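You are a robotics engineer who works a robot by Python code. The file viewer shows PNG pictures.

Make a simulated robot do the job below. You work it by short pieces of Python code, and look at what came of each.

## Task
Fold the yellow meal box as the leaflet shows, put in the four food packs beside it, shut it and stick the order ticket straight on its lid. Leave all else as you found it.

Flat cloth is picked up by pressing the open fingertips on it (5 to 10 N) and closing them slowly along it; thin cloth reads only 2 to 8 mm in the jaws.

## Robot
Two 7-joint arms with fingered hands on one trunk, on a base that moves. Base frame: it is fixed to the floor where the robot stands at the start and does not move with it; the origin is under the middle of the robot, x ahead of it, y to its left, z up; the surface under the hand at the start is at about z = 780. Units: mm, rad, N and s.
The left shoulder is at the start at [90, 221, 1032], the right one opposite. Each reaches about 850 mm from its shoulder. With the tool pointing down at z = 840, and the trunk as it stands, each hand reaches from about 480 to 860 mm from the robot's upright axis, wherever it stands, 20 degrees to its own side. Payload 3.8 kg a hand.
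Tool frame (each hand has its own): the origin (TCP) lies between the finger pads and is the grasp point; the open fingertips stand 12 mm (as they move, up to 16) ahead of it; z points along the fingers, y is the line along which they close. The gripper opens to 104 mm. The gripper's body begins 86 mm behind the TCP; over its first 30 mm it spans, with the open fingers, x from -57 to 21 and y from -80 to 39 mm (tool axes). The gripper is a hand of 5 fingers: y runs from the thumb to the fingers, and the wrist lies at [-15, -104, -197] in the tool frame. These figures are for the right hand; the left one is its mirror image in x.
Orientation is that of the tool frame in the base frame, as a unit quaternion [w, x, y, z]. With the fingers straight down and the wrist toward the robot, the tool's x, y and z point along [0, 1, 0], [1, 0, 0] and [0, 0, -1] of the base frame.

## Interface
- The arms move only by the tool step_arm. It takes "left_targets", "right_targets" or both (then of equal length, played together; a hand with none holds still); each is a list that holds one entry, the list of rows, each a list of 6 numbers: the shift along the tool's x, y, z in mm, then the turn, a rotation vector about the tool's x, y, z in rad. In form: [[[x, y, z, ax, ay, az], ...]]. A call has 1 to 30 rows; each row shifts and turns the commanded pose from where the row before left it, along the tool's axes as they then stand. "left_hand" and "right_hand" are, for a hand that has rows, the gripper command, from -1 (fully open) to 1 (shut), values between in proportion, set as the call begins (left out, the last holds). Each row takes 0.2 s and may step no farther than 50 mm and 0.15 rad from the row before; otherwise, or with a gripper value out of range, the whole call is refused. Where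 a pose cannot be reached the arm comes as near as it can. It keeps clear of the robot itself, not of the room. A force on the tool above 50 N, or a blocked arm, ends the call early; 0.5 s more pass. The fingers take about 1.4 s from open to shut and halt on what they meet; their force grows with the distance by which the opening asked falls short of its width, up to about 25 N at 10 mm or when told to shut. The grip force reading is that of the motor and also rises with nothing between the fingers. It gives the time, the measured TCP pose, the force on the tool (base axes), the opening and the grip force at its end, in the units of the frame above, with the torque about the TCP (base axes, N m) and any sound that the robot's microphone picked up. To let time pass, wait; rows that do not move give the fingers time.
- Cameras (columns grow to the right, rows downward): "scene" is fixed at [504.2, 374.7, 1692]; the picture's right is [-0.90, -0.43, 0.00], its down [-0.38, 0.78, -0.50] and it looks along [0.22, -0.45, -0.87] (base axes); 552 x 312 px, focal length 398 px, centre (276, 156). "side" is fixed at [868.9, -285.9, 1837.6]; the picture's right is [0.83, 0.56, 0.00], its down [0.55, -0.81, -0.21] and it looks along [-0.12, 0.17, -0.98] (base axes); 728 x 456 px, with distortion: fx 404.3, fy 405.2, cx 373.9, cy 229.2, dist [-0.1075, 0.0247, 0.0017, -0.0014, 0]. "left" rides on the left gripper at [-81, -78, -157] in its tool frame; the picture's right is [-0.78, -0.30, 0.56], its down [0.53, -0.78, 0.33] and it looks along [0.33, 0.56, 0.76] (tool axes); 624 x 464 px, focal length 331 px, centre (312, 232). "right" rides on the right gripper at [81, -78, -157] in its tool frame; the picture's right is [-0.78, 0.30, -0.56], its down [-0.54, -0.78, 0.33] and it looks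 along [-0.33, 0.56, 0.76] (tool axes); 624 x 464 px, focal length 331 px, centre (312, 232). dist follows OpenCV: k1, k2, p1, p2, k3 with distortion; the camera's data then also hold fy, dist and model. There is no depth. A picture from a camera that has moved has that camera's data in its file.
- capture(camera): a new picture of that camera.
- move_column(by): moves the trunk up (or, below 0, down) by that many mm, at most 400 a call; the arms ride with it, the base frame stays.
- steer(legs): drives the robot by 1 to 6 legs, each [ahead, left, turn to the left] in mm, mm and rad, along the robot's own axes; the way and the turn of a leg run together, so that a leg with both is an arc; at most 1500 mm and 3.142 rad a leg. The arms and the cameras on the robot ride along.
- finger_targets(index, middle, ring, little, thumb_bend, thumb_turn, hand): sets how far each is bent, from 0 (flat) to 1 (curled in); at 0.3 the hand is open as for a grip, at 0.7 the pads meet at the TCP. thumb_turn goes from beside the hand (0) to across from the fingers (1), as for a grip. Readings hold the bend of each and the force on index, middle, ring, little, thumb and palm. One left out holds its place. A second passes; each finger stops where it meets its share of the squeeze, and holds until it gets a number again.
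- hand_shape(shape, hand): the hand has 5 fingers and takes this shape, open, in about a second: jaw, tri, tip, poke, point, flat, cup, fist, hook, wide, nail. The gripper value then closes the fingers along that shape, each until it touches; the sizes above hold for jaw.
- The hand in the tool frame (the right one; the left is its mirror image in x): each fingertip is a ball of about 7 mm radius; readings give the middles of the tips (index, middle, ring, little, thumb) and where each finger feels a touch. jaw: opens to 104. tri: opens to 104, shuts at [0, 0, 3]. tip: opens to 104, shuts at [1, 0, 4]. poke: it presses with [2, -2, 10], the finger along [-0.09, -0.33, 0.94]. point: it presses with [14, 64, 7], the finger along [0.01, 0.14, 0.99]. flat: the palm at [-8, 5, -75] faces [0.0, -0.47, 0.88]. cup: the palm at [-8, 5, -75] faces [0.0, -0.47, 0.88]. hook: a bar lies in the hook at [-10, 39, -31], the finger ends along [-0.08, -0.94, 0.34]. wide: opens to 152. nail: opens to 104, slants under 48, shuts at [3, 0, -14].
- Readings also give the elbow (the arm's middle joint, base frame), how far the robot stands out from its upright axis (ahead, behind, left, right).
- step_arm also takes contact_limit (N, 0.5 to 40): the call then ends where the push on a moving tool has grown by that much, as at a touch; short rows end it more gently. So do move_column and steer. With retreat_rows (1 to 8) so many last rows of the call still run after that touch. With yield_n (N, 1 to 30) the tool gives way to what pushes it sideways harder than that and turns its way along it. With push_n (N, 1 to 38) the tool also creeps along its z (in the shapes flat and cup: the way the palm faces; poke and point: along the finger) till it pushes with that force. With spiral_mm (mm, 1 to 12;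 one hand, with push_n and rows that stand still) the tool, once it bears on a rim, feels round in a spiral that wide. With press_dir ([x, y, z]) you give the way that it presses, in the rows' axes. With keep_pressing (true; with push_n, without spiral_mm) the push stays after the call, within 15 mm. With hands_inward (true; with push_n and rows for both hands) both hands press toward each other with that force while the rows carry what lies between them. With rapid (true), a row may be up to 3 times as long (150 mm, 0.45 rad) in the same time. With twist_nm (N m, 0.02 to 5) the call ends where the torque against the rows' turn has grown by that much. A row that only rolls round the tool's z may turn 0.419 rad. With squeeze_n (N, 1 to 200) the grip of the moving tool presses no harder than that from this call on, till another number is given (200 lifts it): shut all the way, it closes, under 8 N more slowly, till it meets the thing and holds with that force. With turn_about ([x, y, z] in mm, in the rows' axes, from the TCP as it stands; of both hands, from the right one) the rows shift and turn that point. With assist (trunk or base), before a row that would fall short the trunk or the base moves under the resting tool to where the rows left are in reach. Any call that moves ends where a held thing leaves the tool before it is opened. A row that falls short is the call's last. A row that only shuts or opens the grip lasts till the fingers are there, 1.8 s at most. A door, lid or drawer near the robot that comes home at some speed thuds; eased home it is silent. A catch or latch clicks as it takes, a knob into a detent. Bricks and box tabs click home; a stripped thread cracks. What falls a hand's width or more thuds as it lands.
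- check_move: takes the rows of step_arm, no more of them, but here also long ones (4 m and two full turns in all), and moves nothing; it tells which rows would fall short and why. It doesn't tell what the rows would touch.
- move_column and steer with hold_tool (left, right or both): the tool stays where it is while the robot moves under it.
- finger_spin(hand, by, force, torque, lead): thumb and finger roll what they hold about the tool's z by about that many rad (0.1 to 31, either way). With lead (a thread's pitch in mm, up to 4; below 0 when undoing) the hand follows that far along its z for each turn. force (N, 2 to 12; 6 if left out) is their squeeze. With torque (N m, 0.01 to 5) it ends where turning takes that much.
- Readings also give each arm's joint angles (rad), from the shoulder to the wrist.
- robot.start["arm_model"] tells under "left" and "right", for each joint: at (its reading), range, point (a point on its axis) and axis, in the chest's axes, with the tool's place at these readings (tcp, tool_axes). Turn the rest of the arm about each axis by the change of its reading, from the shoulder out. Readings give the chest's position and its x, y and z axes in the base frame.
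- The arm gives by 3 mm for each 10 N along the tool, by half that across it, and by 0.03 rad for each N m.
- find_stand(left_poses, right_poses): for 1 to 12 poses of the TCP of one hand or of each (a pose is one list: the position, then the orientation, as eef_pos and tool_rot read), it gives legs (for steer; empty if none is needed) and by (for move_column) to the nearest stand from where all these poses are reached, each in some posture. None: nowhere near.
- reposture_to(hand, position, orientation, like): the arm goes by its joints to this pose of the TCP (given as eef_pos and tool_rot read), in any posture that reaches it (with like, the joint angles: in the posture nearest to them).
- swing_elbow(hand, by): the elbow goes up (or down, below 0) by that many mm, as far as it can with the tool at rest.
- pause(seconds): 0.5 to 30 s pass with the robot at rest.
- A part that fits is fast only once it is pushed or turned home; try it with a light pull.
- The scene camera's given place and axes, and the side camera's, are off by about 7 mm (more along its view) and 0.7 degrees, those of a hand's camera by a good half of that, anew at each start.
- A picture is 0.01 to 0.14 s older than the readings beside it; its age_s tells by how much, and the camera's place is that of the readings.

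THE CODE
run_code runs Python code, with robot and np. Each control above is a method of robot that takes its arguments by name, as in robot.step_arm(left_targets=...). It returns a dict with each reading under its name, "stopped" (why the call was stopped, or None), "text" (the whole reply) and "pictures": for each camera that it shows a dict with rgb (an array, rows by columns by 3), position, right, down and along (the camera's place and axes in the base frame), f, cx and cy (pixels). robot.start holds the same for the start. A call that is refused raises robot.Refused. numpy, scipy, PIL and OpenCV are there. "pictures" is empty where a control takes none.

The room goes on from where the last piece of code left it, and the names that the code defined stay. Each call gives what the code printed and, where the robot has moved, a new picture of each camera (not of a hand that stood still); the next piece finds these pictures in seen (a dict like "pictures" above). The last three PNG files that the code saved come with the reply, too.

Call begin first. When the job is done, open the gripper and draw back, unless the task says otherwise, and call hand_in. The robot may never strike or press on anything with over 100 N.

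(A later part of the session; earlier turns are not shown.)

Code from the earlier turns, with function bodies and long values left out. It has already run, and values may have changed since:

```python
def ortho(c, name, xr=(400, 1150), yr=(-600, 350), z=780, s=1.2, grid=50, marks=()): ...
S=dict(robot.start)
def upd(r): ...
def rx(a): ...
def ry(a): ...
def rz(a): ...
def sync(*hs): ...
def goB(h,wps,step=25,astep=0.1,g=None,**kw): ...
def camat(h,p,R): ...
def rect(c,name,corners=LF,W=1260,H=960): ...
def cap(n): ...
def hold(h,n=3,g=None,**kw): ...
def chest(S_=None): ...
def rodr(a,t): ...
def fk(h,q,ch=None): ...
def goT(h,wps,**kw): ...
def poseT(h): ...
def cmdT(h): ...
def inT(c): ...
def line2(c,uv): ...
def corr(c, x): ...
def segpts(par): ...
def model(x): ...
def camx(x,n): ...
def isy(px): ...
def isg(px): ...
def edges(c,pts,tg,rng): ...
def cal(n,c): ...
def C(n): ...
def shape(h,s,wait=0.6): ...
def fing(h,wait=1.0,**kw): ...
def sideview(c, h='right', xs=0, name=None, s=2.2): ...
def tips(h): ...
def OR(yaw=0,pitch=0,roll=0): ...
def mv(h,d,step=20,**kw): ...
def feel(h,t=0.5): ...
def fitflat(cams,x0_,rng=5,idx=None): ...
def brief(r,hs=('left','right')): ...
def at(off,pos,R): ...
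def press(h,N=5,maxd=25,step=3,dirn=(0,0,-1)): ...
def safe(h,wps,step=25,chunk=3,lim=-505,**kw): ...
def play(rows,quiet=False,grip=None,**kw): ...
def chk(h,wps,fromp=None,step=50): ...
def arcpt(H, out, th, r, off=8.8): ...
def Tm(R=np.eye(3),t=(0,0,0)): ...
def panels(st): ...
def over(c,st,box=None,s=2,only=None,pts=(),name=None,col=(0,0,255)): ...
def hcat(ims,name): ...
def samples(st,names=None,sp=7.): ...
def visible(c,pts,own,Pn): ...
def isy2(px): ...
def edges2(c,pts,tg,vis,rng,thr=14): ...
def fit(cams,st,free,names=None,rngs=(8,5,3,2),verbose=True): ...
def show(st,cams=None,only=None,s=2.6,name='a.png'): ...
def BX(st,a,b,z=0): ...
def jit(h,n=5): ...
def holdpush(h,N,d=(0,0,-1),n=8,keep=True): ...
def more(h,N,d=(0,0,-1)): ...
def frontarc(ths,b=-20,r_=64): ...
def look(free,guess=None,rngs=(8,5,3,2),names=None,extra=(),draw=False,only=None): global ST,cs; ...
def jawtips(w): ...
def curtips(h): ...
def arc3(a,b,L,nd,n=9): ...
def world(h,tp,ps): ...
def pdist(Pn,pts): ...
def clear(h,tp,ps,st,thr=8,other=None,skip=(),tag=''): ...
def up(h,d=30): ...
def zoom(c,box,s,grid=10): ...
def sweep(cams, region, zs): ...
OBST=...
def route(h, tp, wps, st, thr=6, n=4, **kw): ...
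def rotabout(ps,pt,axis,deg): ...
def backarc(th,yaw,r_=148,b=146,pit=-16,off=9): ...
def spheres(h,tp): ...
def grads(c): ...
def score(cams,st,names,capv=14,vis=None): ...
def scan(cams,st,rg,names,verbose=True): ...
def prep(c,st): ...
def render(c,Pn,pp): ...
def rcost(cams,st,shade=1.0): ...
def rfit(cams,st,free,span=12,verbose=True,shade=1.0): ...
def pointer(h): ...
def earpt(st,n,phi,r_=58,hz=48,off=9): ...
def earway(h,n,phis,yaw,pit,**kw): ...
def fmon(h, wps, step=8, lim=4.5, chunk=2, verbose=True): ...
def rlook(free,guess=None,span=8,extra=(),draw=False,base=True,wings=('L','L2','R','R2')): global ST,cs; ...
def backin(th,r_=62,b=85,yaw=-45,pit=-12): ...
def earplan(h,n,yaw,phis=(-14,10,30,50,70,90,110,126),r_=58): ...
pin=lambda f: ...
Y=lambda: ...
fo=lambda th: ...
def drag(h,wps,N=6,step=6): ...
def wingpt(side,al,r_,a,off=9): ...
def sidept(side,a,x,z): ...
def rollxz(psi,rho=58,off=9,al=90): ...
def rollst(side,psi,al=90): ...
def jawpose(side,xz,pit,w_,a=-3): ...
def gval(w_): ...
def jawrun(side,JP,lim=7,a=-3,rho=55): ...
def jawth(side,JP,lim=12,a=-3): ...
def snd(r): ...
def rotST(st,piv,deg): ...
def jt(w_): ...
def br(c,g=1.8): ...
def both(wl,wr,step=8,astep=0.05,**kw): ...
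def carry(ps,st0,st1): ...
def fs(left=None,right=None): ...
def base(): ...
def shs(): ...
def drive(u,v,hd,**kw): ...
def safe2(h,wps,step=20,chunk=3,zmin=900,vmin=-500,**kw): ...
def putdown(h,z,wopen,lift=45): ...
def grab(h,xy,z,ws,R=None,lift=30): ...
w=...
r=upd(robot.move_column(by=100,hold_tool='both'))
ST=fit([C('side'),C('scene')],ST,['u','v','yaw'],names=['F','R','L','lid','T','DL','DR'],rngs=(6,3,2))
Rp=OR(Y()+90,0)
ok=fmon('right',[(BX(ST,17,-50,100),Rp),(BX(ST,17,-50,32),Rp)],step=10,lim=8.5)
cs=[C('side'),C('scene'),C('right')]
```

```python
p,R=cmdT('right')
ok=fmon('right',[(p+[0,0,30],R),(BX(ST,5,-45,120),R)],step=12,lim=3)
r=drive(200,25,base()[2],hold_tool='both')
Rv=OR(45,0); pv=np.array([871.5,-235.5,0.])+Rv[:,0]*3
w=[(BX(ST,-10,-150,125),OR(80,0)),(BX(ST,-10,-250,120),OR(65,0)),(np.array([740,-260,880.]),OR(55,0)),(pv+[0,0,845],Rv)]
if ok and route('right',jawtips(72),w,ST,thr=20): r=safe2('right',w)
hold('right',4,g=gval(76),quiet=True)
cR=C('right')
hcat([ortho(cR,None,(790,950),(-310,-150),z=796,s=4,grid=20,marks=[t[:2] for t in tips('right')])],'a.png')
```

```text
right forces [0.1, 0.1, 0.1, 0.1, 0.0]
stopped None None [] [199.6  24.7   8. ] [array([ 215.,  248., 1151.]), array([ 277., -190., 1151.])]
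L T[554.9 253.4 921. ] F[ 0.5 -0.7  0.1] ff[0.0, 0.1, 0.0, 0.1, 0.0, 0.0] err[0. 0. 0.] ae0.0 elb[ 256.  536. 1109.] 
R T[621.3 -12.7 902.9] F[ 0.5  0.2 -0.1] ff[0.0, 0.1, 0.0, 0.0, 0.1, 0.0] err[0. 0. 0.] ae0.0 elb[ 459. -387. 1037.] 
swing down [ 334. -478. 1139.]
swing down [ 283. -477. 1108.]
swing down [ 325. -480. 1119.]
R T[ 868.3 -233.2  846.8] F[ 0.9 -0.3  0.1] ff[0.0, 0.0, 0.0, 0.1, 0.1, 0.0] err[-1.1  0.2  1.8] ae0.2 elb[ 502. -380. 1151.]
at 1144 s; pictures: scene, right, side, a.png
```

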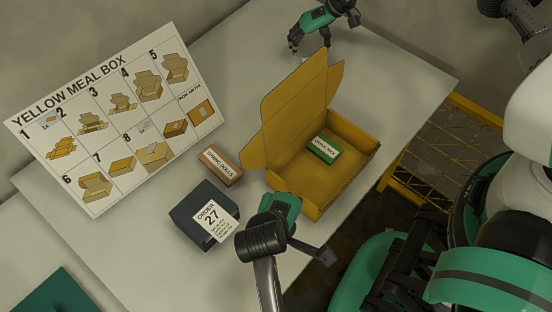

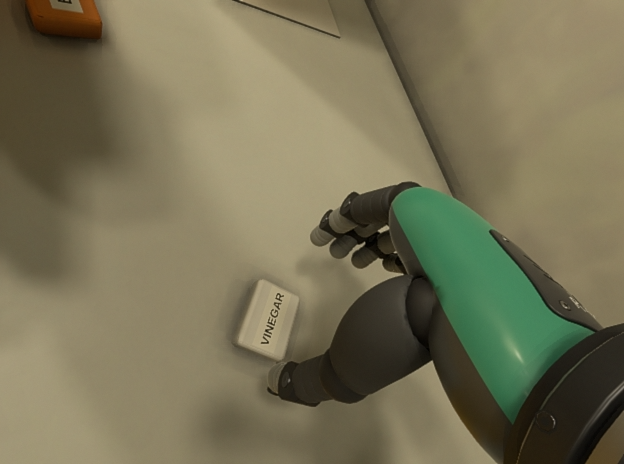

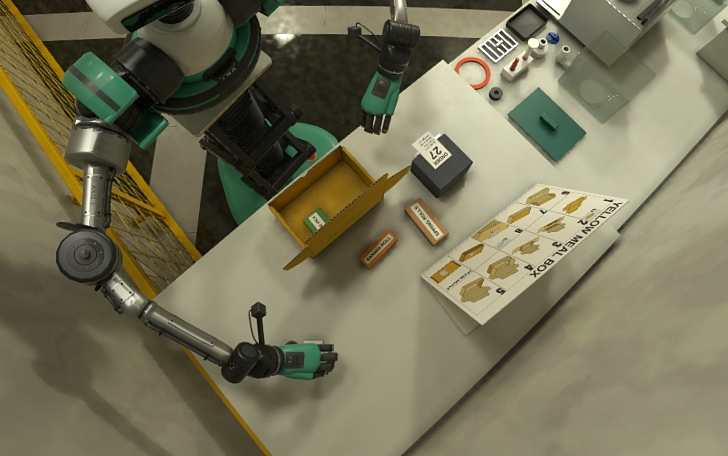

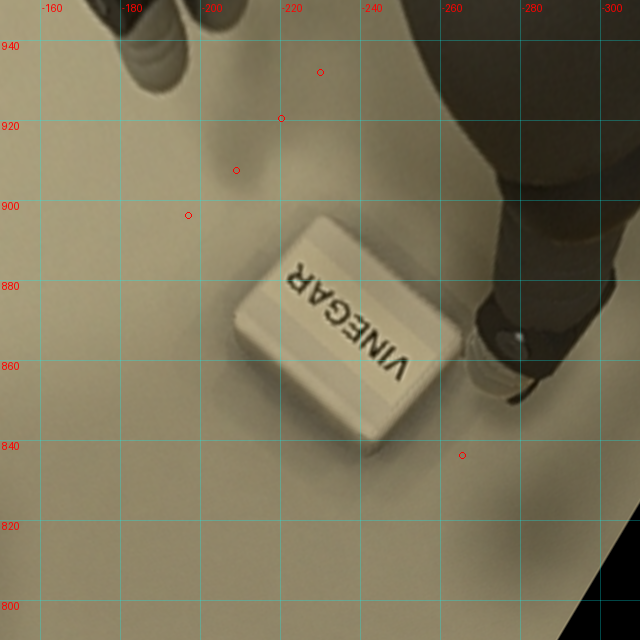

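```python
OBST.pop('vin',None)
ok=grab('right',(866,-235.5),793.5,(60,50,43),R=OR(48,0))
Rp=OR(Y()+90,0)
w=[(np.array([740,-260,880.]),OR(55,0)),(BX(ST,-10,-250,120),OR(65,0)),(BX(ST,-20,-150,122),OR(80,0)),(BX(ST,-38,-54,118),Rp)]
for z in (14,40,60,90): clear('right',jawtips(56),(BX(ST,-38,-54,z),Rp),ST,thr=12,tag=z,skip=('base','table'))
if ok and route('right',jawtips(45),w,ST,thr=15): r=safe2('right',w)
cs=[C('side'),C('scene'),C('right')]
ST=fit(cs[:2],ST,['u','v','yaw'],names=['F','R','L','lid','T','DL','DR'],rngs=(6,3,2))
ortho(cs[1],'a.png',(520,740),(-110,180),z=801,s=4,grid=20,marks=[BX(ST,a,b)[:2] for a in(-79,79) for b in(-114,114)]);
```

```text
R T[ 866.  -235.1  791.9] F[-0.   0.5 -0.1] ff[0.0, 0.0, 0.1, 0.0, 0.1, 0.1] err[-0.   0.4 -1.6] ae0.3 elb[ 512. -366. 1122.] 
60 60.0 [0.0, 0.1, 0.0, 0.0, 0.1, 0.0] [-0.1  0.1 -0.2]
50 50.1 [0.1, 0.1, 0.0, 0.0, 0.0, 0.0] [-0.1  0.2 -0.3]
43 45.4 [4.3, 2.8, 1.7, 0.0, 7.2, 0.0] [ 0.2 -0.1 -0.1]
grip z [ 866.  -235.4  791.7]
R T[ 865.2 -232.6  824. ] F[ 0.7 -0.2 -0.6] ff[3.2, 2.3, 1.4, 0.2, 5.7, 0.0] err[-0.8  2.9  0.5] ae0.3 elb[ 503. -373. 1139.] [[6.0, 25.4, 3.6], [-9.9, 24.5, 4.7], [-22.4, 25.5, -0.1], None, [1.4, -24.6, 4.1]]
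14 r reach 360 FR:t4:10 R:t4:10 R1:t3:3 R2:t4:3
40 r reach 349 FR:t5:11 R:t5:10 R1:t5:3 R2:t5:3
60 r reach 342 R1:t6:7 R2:t6:7
90 r reach 333 
swing down [ 336. -476. 1141.]
swing down [ 298. -479. 1095.]
swing down [ 311. -477. 1108.]
R T[579.7 -18.5 901.4] F[ 0.8 -0.4 -0.1] ff[3.1, 2.0, 1.1, 0.0, 5.1, 0.0] err[0.9 0.2 2.4] ae0.3 elb[ 463. -411. 1194.] [[6.2, 25.2, 4.2], [-11.2, 25.0, 4.6], [-22.3, 24.7, -0.4], None, [0.0, -24.5, 3.3]]
{'u': 618.2, 'v': 34.6, 'yaw': -1.4} n [174, 307] med 0.58
at 1166 s; pictures: scene, right, side, a.png
```

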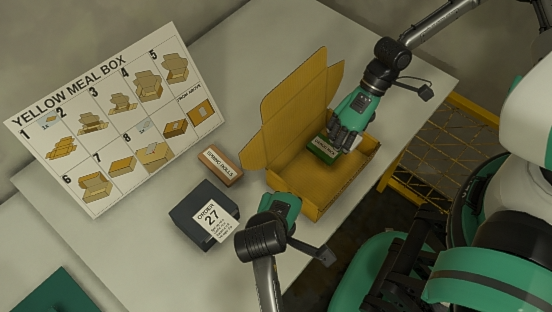

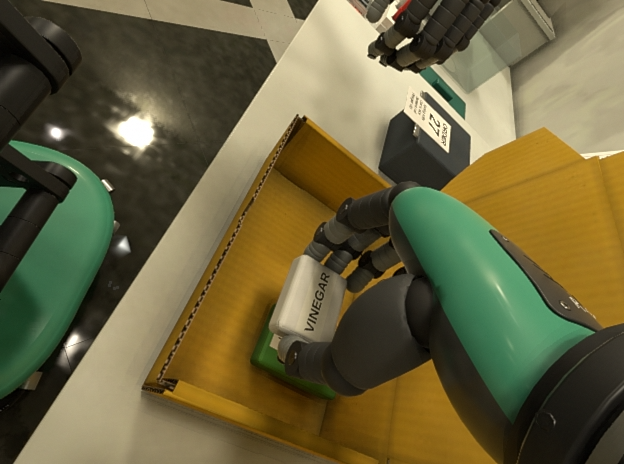

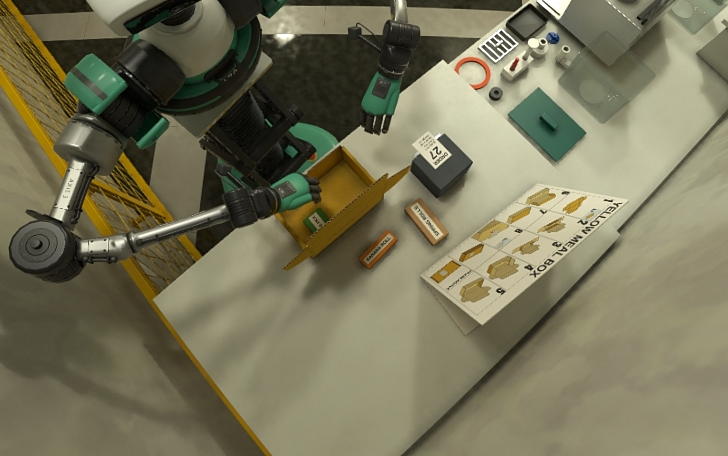

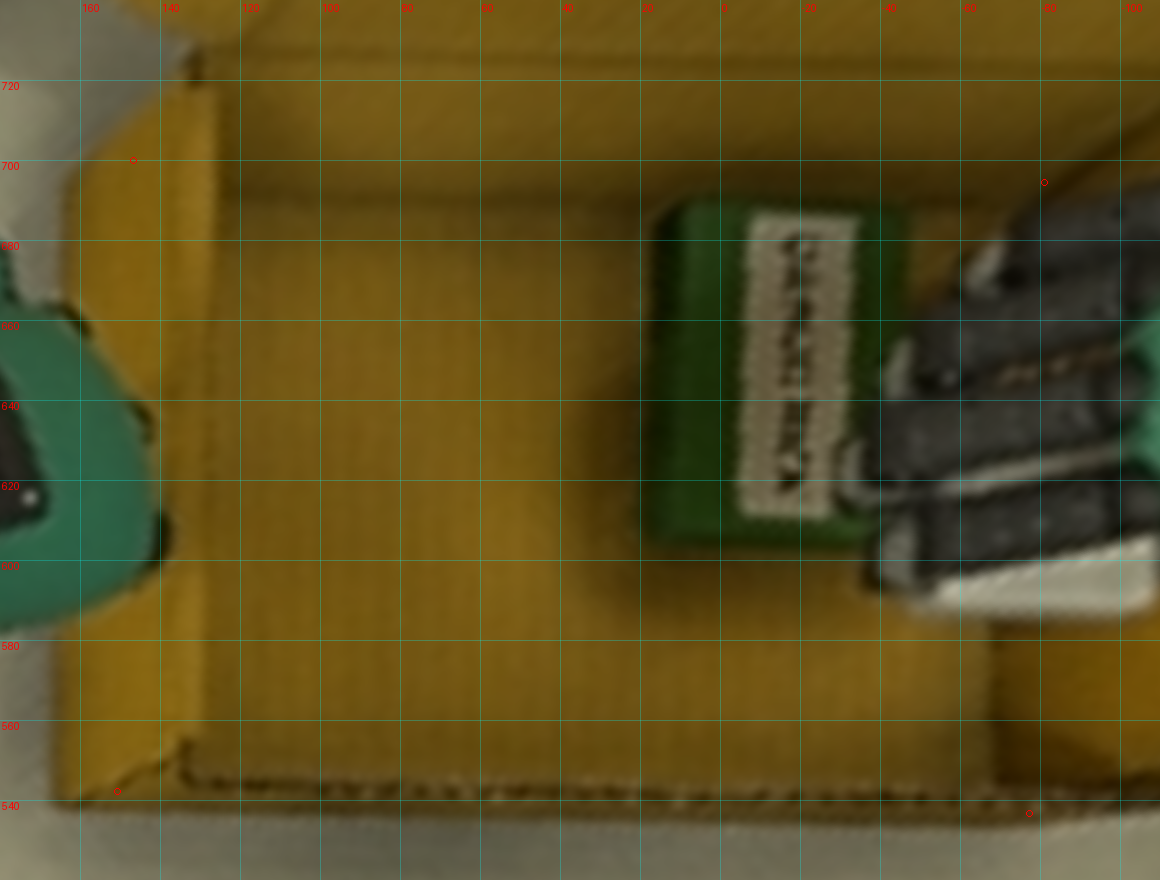

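```python
ok=fmon('right',[(BX(ST,-39,-46,100),Rp),(BX(ST,-39,-46,32),Rp)],step=10,lim=8.5)
if ok:
    putdown('right',794,57,lift=0)
    p,R=cmdT('right')
    ok=fmon('right',[(p+[0,0,30],R),(BX(ST,-30,-40,115),R)],step=12,lim=3)
cs=[C('side'),C('scene'),C('right')]
ST=fit(cs[:2],ST,['u','v','yaw'],names=['F','R','L','lid','T','DL','DR'],rngs=(6,3,2))
def boxview(cams,z=800,name='a.png'):
    hcat([ortho(c,None,(ST['u']-100,ST['u']+100),(ST['v']-140,ST['v']+140),z=z,s=3,grid=20,marks=[BX(ST,a,b)[:2] for a in(-79,79) for b in(-114,114)]) for c in cams],name)
boxview(cs[1:])
```

```text
right forces [5.1, 5.1, 5.1, 5.1, 5.2]
R T[576.8 -10.8 806.9] F[1.1 0.6 1.1] ff[2.8, 2.0, 1.6, 0.0, 4.8, 0.1] err[0. 0. 0.] ae0.0 elb[ 490. -389. 1157.] [[5.7, 25.1, 4.4], [-11.0, 24.5, 4.2], [-26.1, 24.7, 2.8], None, [0.3, -25.5, 3.1]]
  STOP: stopped in row 2 (right hand): the force on the tool changed by as much as was asked; the commanded pose now lies on the row's line, as far along as the tool go {}
down at [577.2 -10.8 806.8] [ 0.3 -0.1  0.7] [4.0, 2.8, 2.0, 0.1, 6.9, 0.0]
open 56.2 [0.0, 0.0, 0.0, 0.0, 0.0, 0.0] []
right forces [0.1, 0.1, 0.1, 0.1, 0.0]
{'u': 618.2, 'v': 34.0, 'yaw': -1.3} n [172, 296] med 0.58
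at 1177 s; pictures: scene, right, side, a.png
```

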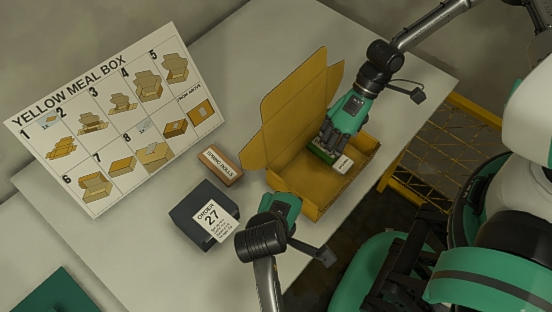

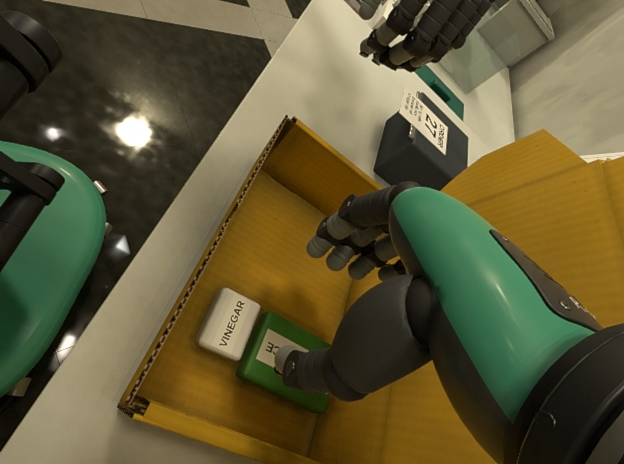

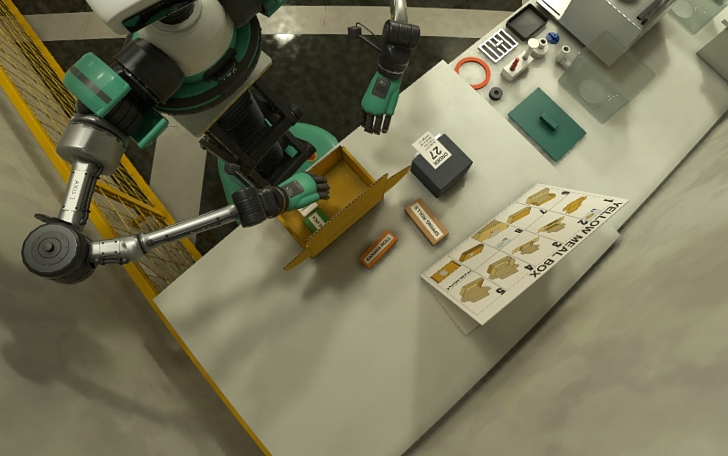

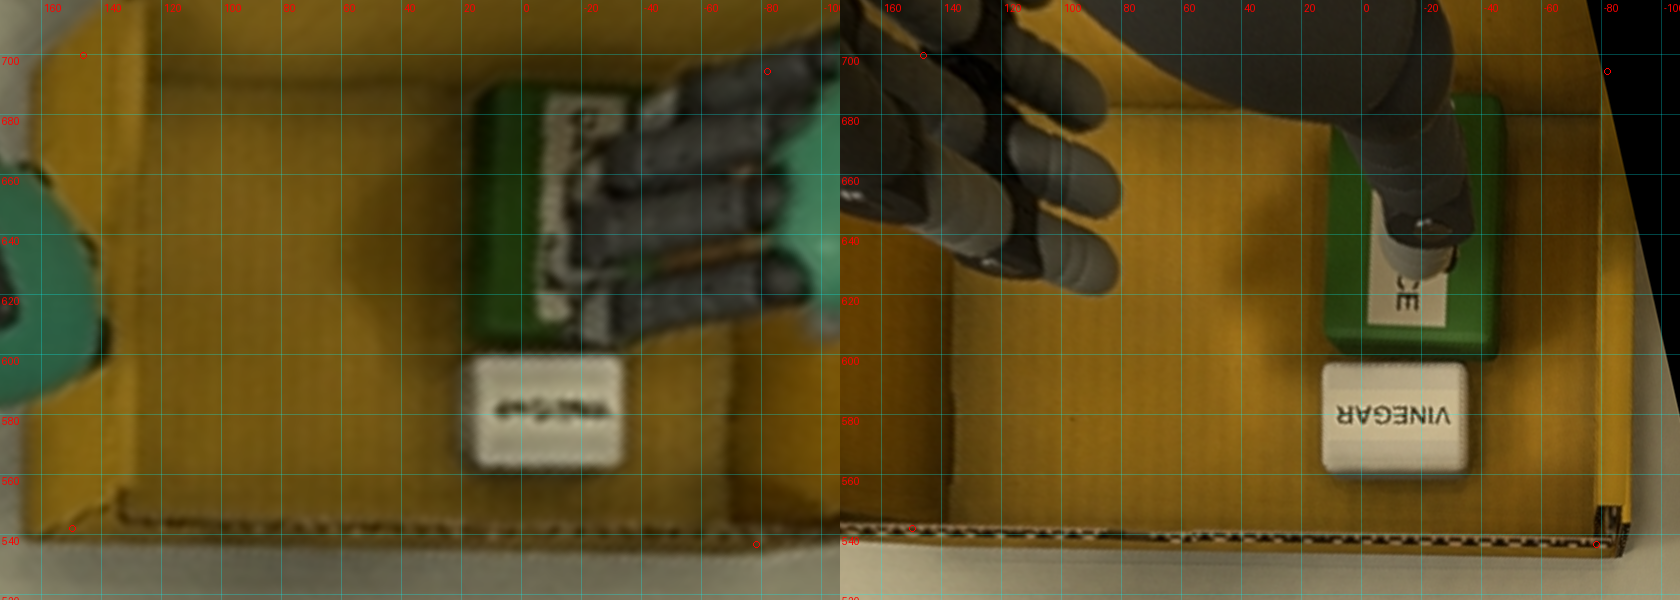

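```python
hold('right',8,g=gval(6),quiet=True); tr=curtips('right'); TH=np.array(S['right_fingertips'][4]); print(TH)
Rn=OR(Y()+90,0,-12)
for b_ in (-8,-38):
    for z in (11,50): clear('right',tr,at(TH,BX(ST,29,b_,z),Rn),ST,thr=10,tag=f'{b_},{z}')
w=[at(TH,BX(ST,20,-6,100),Rn),at(TH,BX(ST,29,-6,40),Rn),at(TH,BX(ST,29,-6,13),Rn)]
if route('right',tr,w,ST,thr=2,skip=('base','table')):
    ok=fmon('right',w,step=10,lim=3)
    if ok: ok=fmon('right',[at(TH,BX(ST,29,-38,13),Rn)],step=5,lim=4)
    print((tips('right')[4]-BX(ST,0,0))@rz(Y()))
    Rn2=OR(Y()+90,0,0)
    if ok: ok=fmon('right',[at(TH,BX(ST,25,-5,16),Rn),at(TH,BX(ST,-38,-3,13),Rn2),at(TH,BX(ST,-38,-30,13),Rn2)],step=6,lim=4)
    if ok: ok=fmon('right',[at(TH,BX(ST,-30,-10,20),Rn2),at(TH,BX(ST,-25,-10,115),Rn2)],step=12,lim=4)
cs=[C('side'),C('scene'),C('right')]
ST=fit(cs[:2],ST,['u','v','yaw'],names=['F','R','L','lid','T','DL','DR'],rngs=(6,3,2))
boxview(cs[1:])
```

```text
[ -0.1 -10.9   2.6]
-8,11 r reach 395 base:i8:0 B:l8:6 table:i8:2
-8,50 r reach 381 B:l8:8 lid:l8:9
-38,11 r reach 387 base:i8:0 B:l8:6 table:i8:2
-38,50 r reach 372 B:l8:8 lid:l8:9
right forces [0.1, 0.1, 0.1, 0.0, 0.1, 0.1, 0.1, 0.0, 0.3]
right forces [0.9, 0.9, 0.4, 0.7]
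[ 29.23 -37.63  12.95]
right forces [0.1, 0.1, 0.1, 0.1, 0.1, 0.1, 0.1, 0.1, 0.0, 0.3, 0.2]
right forces [0.1, 0.1, 0.1, 0.1, 0.1]
{'u': 618.0, 'v': 34.3, 'yaw': -1.4} n [160, 307] med 0.56
at 1203 s; pictures: scene, right, side, a.png
```

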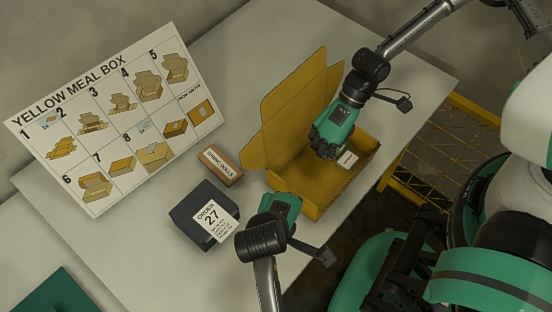

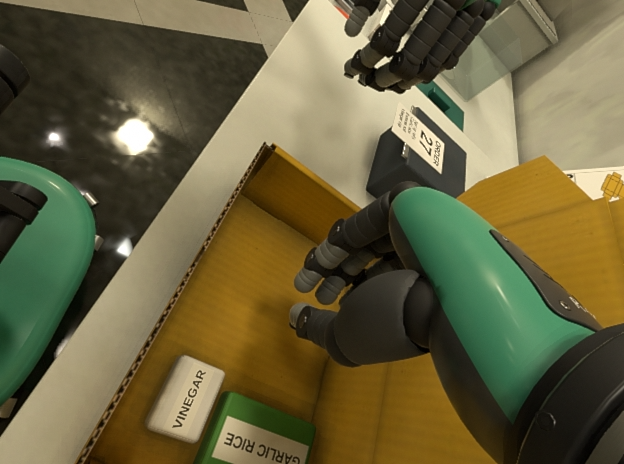

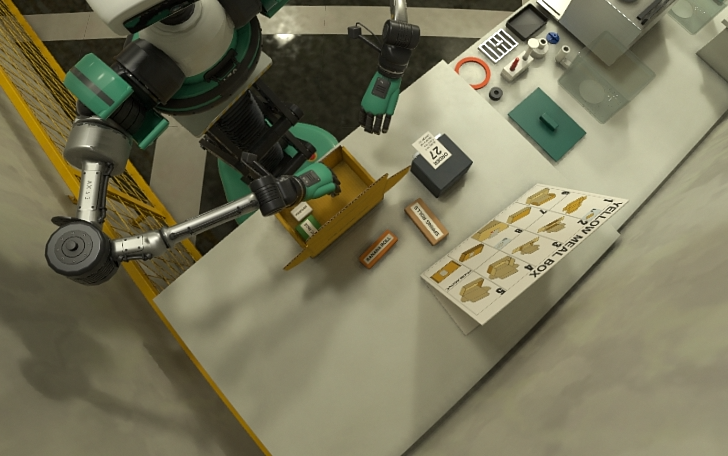

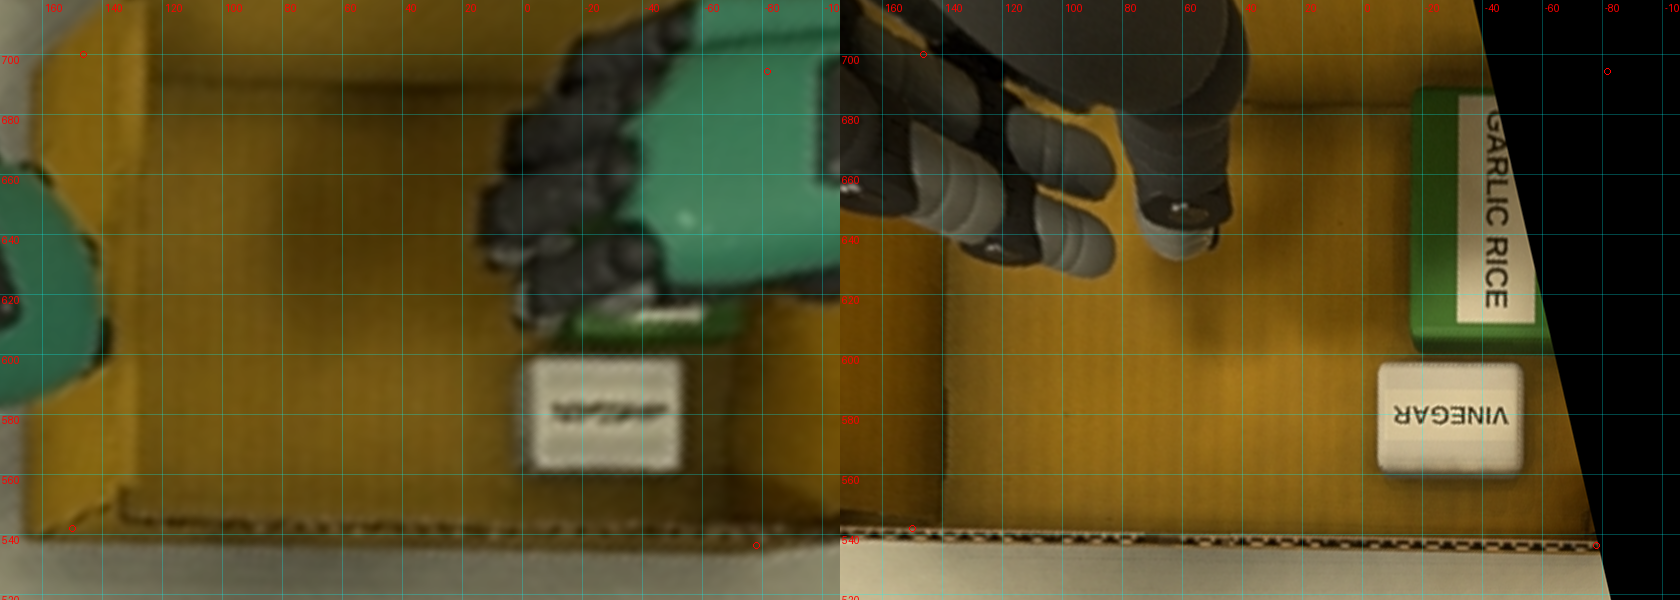

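```python
w=[(BX(ST,-30,-150,135),OR(75,0)),(BX(ST,-15,-260,130),OR(55,0))]
if route('right',curtips('right'),w,ST,thr=20): r=safe2('right',w)
r=drive(215,25,-3,hold_tool='both')
cS=C('side')
hcat([ortho(cS,None,(740,920),(-20,260),z=799,s=4,grid=20)],'a.png')
```

```text
swing down [ 290. -474. 1087.]
R T[ 600.  -224.4  911.3] F[ 0.8 -0.2 -0.9] ff[0.0, 0.0, 0.0, 0.1, 0.0, 0.1] err[3.2 0.8 0.3] ae0.3 elb[ 261. -475. 1086.] 
stopped None None [] [213.1  24.9  -2.9] [array([ 272.,  241., 1152.]), array([ 250., -201., 1152.])]
L T[554.3 254.2 921.8] F[-0.6  0.2  1. ] ff[0.1, 0.1, 0.0, 0.1, 0.1, 0.1] err[0. 0. 0.] ae0.0 elb[ 260.  534. 1188.] 
R T[ 600.5 -224.8  910.2] F[ 0.6 -0.2  0.2] ff[0.0, 0.0, 0.0, 0.1, 0.1, 0.0] err[0. 0. 0.] ae0.0 elb[ 276. -494. 1153.]
at 1212 s; pictures: scene, right, side, a.png
```

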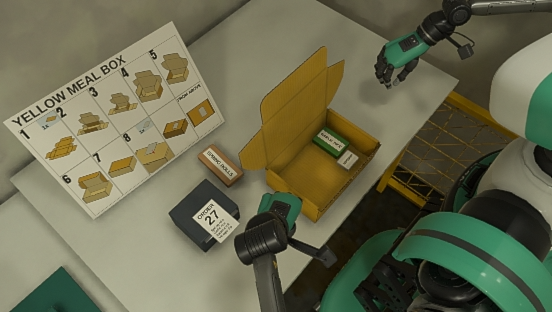

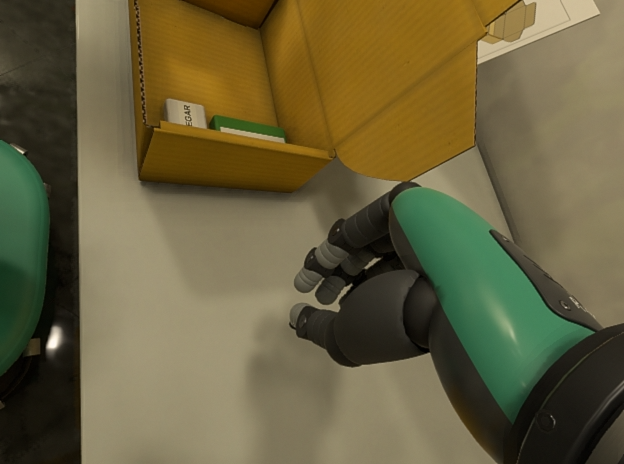

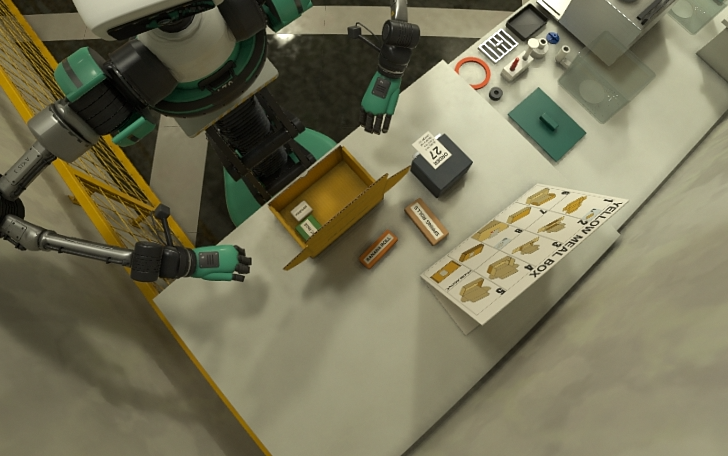

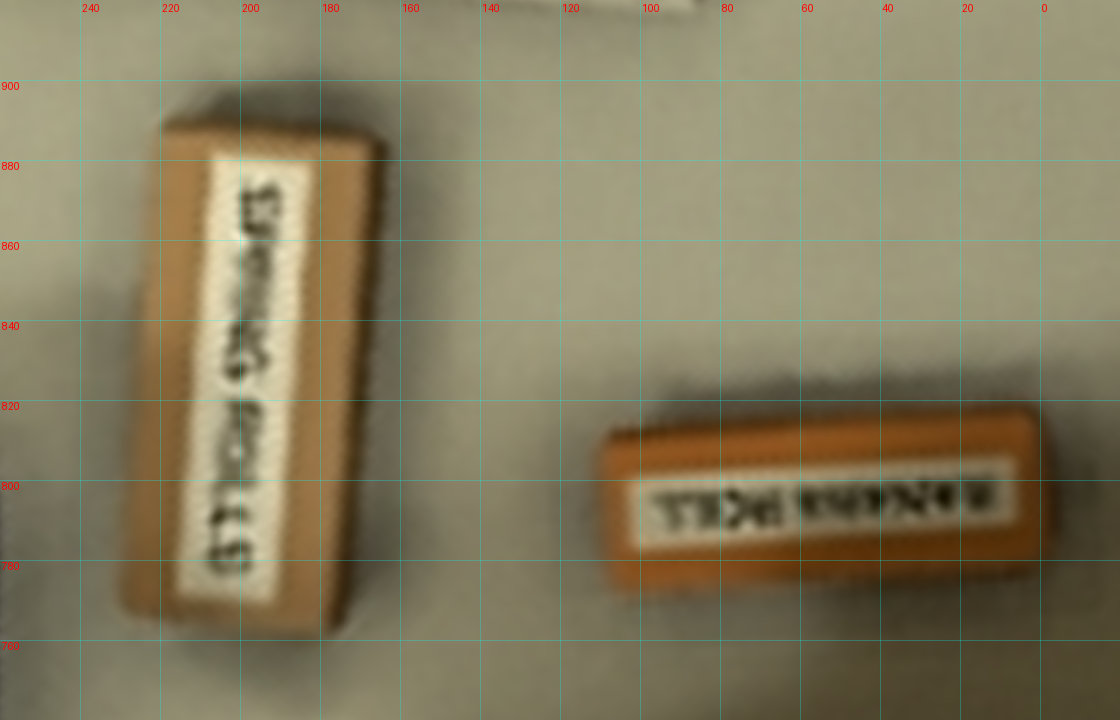

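```python
Rs=OR(-94.8,0); ps=np.array([826,198.5,0.])-Rs[:,0]*np.sign(Rs[0,0])*7
w=[(np.array([590,300,930.]),OR(-85,0)),(np.array([700,310,930.]),OR(-90,0)),(np.array([815,290,920.]),Rs),(ps+[0,0,890],Rs),(ps+[0,0,848],Rs)]
for x in w+[(ps+[0,0,794],Rs)]: clear('left',jawtips(80),x,ST,thr=35)
if route('left',jawtips(80),w,ST,thr=15):
    hold('left',4,g=gval(80),quiet=True); r=safe2('left',w)
cL=C('left')
hcat([ortho(cL,None,(740,920),(110,290),z=799,s=4,grid=20,marks=[t[:2] for t in tips('left')])],'a.png')
```

```text
l reach 364 
 l reach 476 DL:m5:32
 l reach 588 
 l reach 578 
 l reach 584 printer:t7:20
 l reach 596 table:m8:3 printer:t3:12 banana:m6:25 spring:i8:5
L T[818.4 199.3 849.7] F[ 0.3 -0.4  0.1] ff[0.0, 0.0, 0.1, 0.0, 0.0, 0.1] err[-0.6  0.2  1.7] ae0.4 elb[ 521.  370. 1064.]
at 1223 s; pictures: scene, left, side, a.png
```

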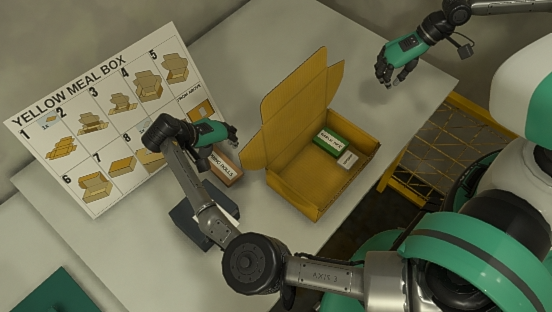

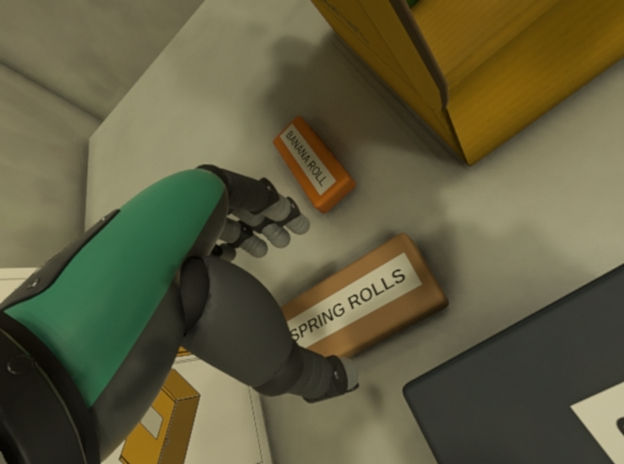

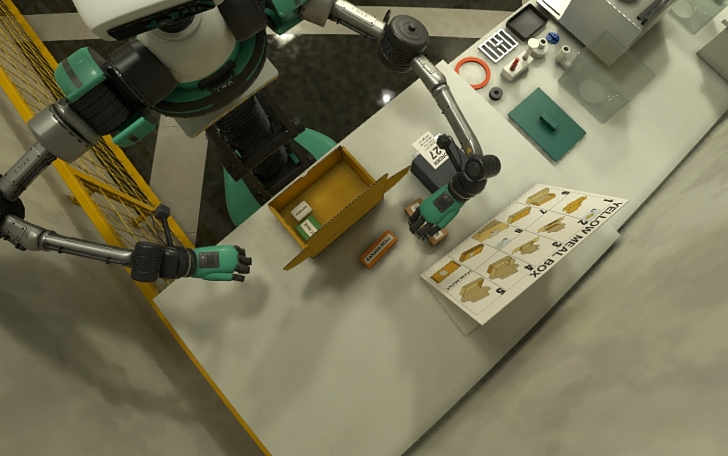

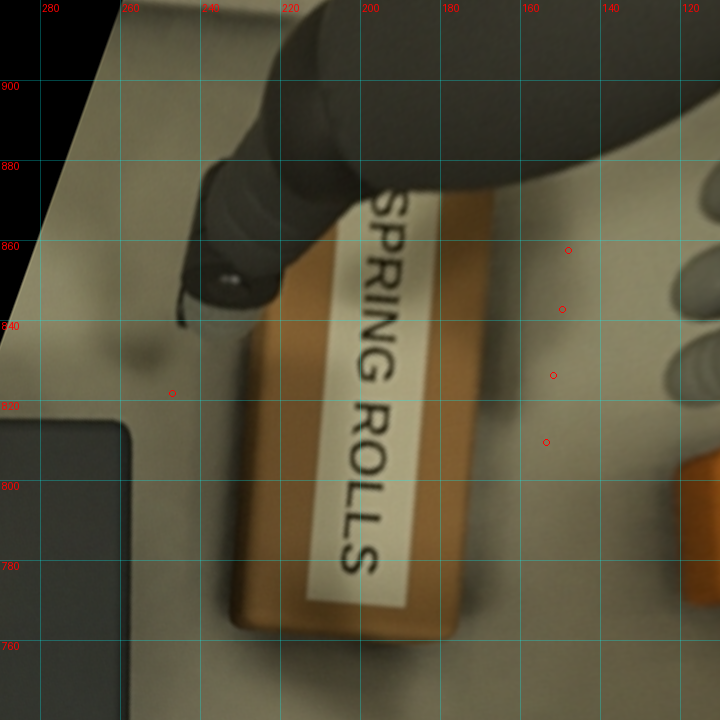

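```python
OBST.pop('spring',None)
ok=grab('left',(820,197.5),794,(68,57,49),lift=40)
Rp=OR(Y()-90,0)
w=[(np.array([820,205,915.]),Rs),(np.array([815,295,925.]),Rs),(np.array([700,310,925.]),OR(-90,0)),(np.array([600,300,925.]),OR(-90,0)),(BX(ST,-15,170,135),Rp),(BX(ST,-5,50,125),Rp)]
for z in (14,40,60,90): clear('left',jawtips(61),(BX(ST,3,52,z),Rp),ST,thr=12,tag=z,skip=('base','table'))
if ok and route('left',jawtips(52),w,ST,thr=15): r=safe2('left',w)
cs=[C('side'),C('scene'),C('left')]
ST=fit(cs[:2],ST,['u','v','yaw'],names=['F','R','L','lid','T','DL','DR'],rngs=(6,3,2))
zp=poseT('left')[0][2]+6
hcat([ortho(c,None,(520,720),(0,180),z=zp,s=4,grid=20,marks=[poseT('left')[0][:2]]) for c in (cs[0],cs[2])],'a.png')
```

```text
L T[818.4 197.9 793.1] F[-0.   0.1 -1.1] ff[0.0, 0.1, 0.0, 0.1, 0.0, 0.0] err[-1.6  0.4 -0.9] ae0.4 elb[ 523.  354. 1049.] 
68 67.1 [0.0, 0.0, 0.0, 0.1, 0.0, 0.1] [-0.5  0.2  0. ]
57 56.8 [0.1, 0.0, 0.0, 0.0, 0.0, 0.0] [-0.8  0.  -0.2]
49 50.6 [2.3, 1.2, 0.8, 0.1, 4.3, 0.1] [ 0.8 -0.5  0.8]
grip z [818.7 197.6 793.2]
L T[819.  198.3 833.9] F[-0.4  0.  -0.7] ff[2.6, 1.3, 0.9, 0.1, 4.8, 0.0] err[-1.   0.8 -0.1] ae0.2 elb[ 520.  369. 1058.] [[-5.0, 27.8, 3.9], [11.5, 27.6, 4.3], [27.9, 26.2, 0.7], None, [-0.2, -28.3, 3.5]]
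14 l reach 404 FL:t4:4 BL:t5:7 L:t5:11 L1:t3:5 L2:t5:3
40 l reach 395 FL:t6:7 BL:t6:9 L:t5:11 L1:t5:4 L2:t5:4
60 l reach 389 L1:t7:8 L2:t7:8
90 l reach 381 
L T[614.5  85.4 907.5] F[-0.3  0.8 -0.4] ff[2.5, 1.4, 0.2, 0.1, 4.3, 0.1] err[0.3 1.  1.5] ae0.1 elb[ 450.  462. 1068.] [[-5.7, 27.0, 3.5], [11.0, 27.3, 4.2], None, None, [0.1, -28.0, 3.2]]
{'u': 617.8, 'v': 33.9, 'yaw': -1.2} n [172, 284] med 0.49
at 1242 s; pictures: scene, left, side, a.png
```

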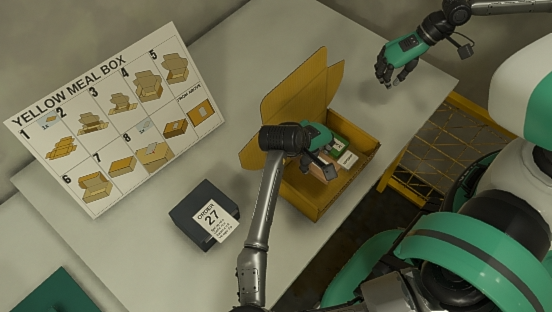

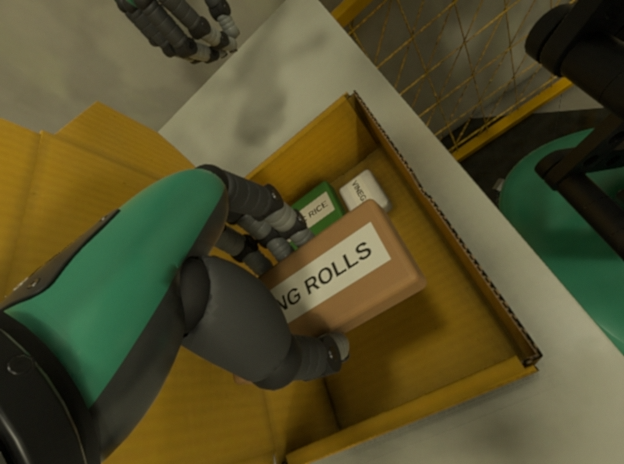

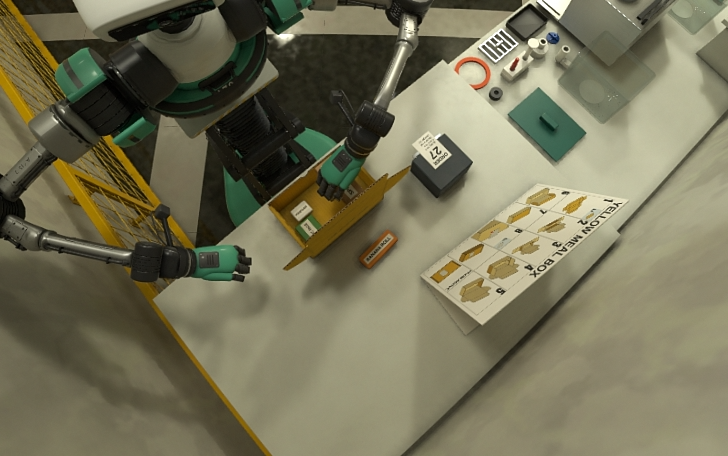

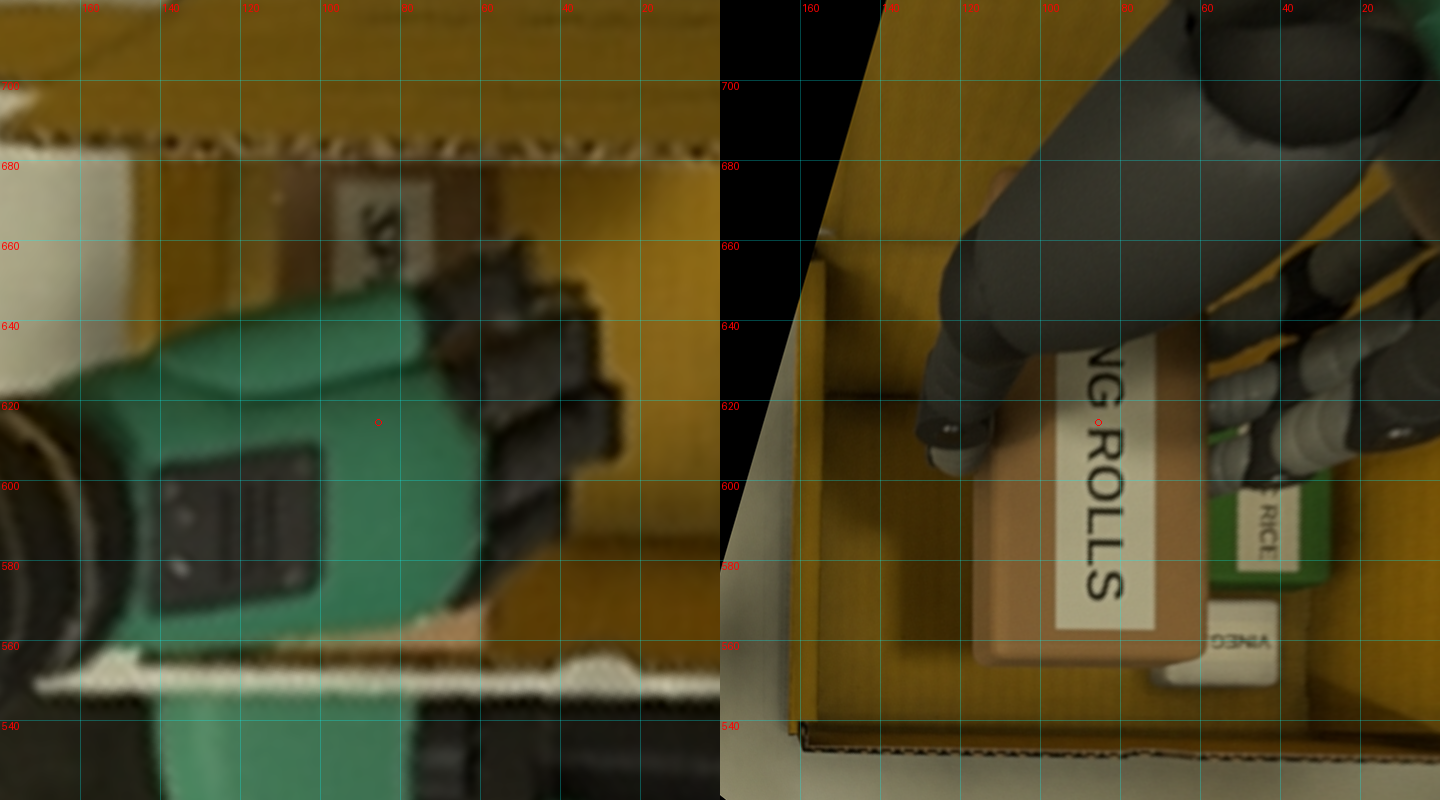

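```python
Rp=OR(Y()-90,0)
ok=fmon('left',[(BX(ST,4,50,100),Rp),(BX(ST,4,53,32),Rp)],step=10,lim=7.5)
if ok:
    putdown('left',795,60,lift=0)
    p,R=cmdT('left')
    ok=fmon('left',[(p+[0,-1,30],R),(BX(ST,-5,48,115),R)],step=12,lim=3)
cs=[C('side'),C('scene'),C('left')]
ST=fit(cs[:2],ST,['u','v','yaw'],names=['F','R','L','lid','T','DL','DR'],rngs=(6,3,2))
boxview([cs[0],cs[2]])
```

```text
left forces [4.3, 4.3, 4.2, 4.3, 4.4]
L T[621.9  86.5 797.6] F[-0.3 -0.1 -0.7] ff[2.6, 0.9, 0.2, 0.0, 3.8, 0.0] err[0. 0. 0.] ae0.0 elb[ 444.  450. 1034.] [[-6.9, 26.8, 4.2], [10.8, 26.8, 4.4], None, None, [-0.4, -29.0, 2.9]]
  STOP: stopped in row 5 (left hand): the force on the tool changed by as much as was asked; the commanded pose now lies on the row's line, as far along as the tool got {}
down at [622.   86.6 797.5] [ 0.4  0.1 -1. ] [2.3, 1.1, 0.3, 0.0, 3.8, 0.0]
open 60.3 [0.0, 0.0, 0.0, 0.0, 0.0, 0.1] []
left forces [0.1, 0.1, 0.1, 0.1, 0.0]
{'u': 617.9, 'v': 33.8, 'yaw': -1.2} n [178, 303] med 0.51
at 1254 s; pictures: scene, left, side, a.png
```

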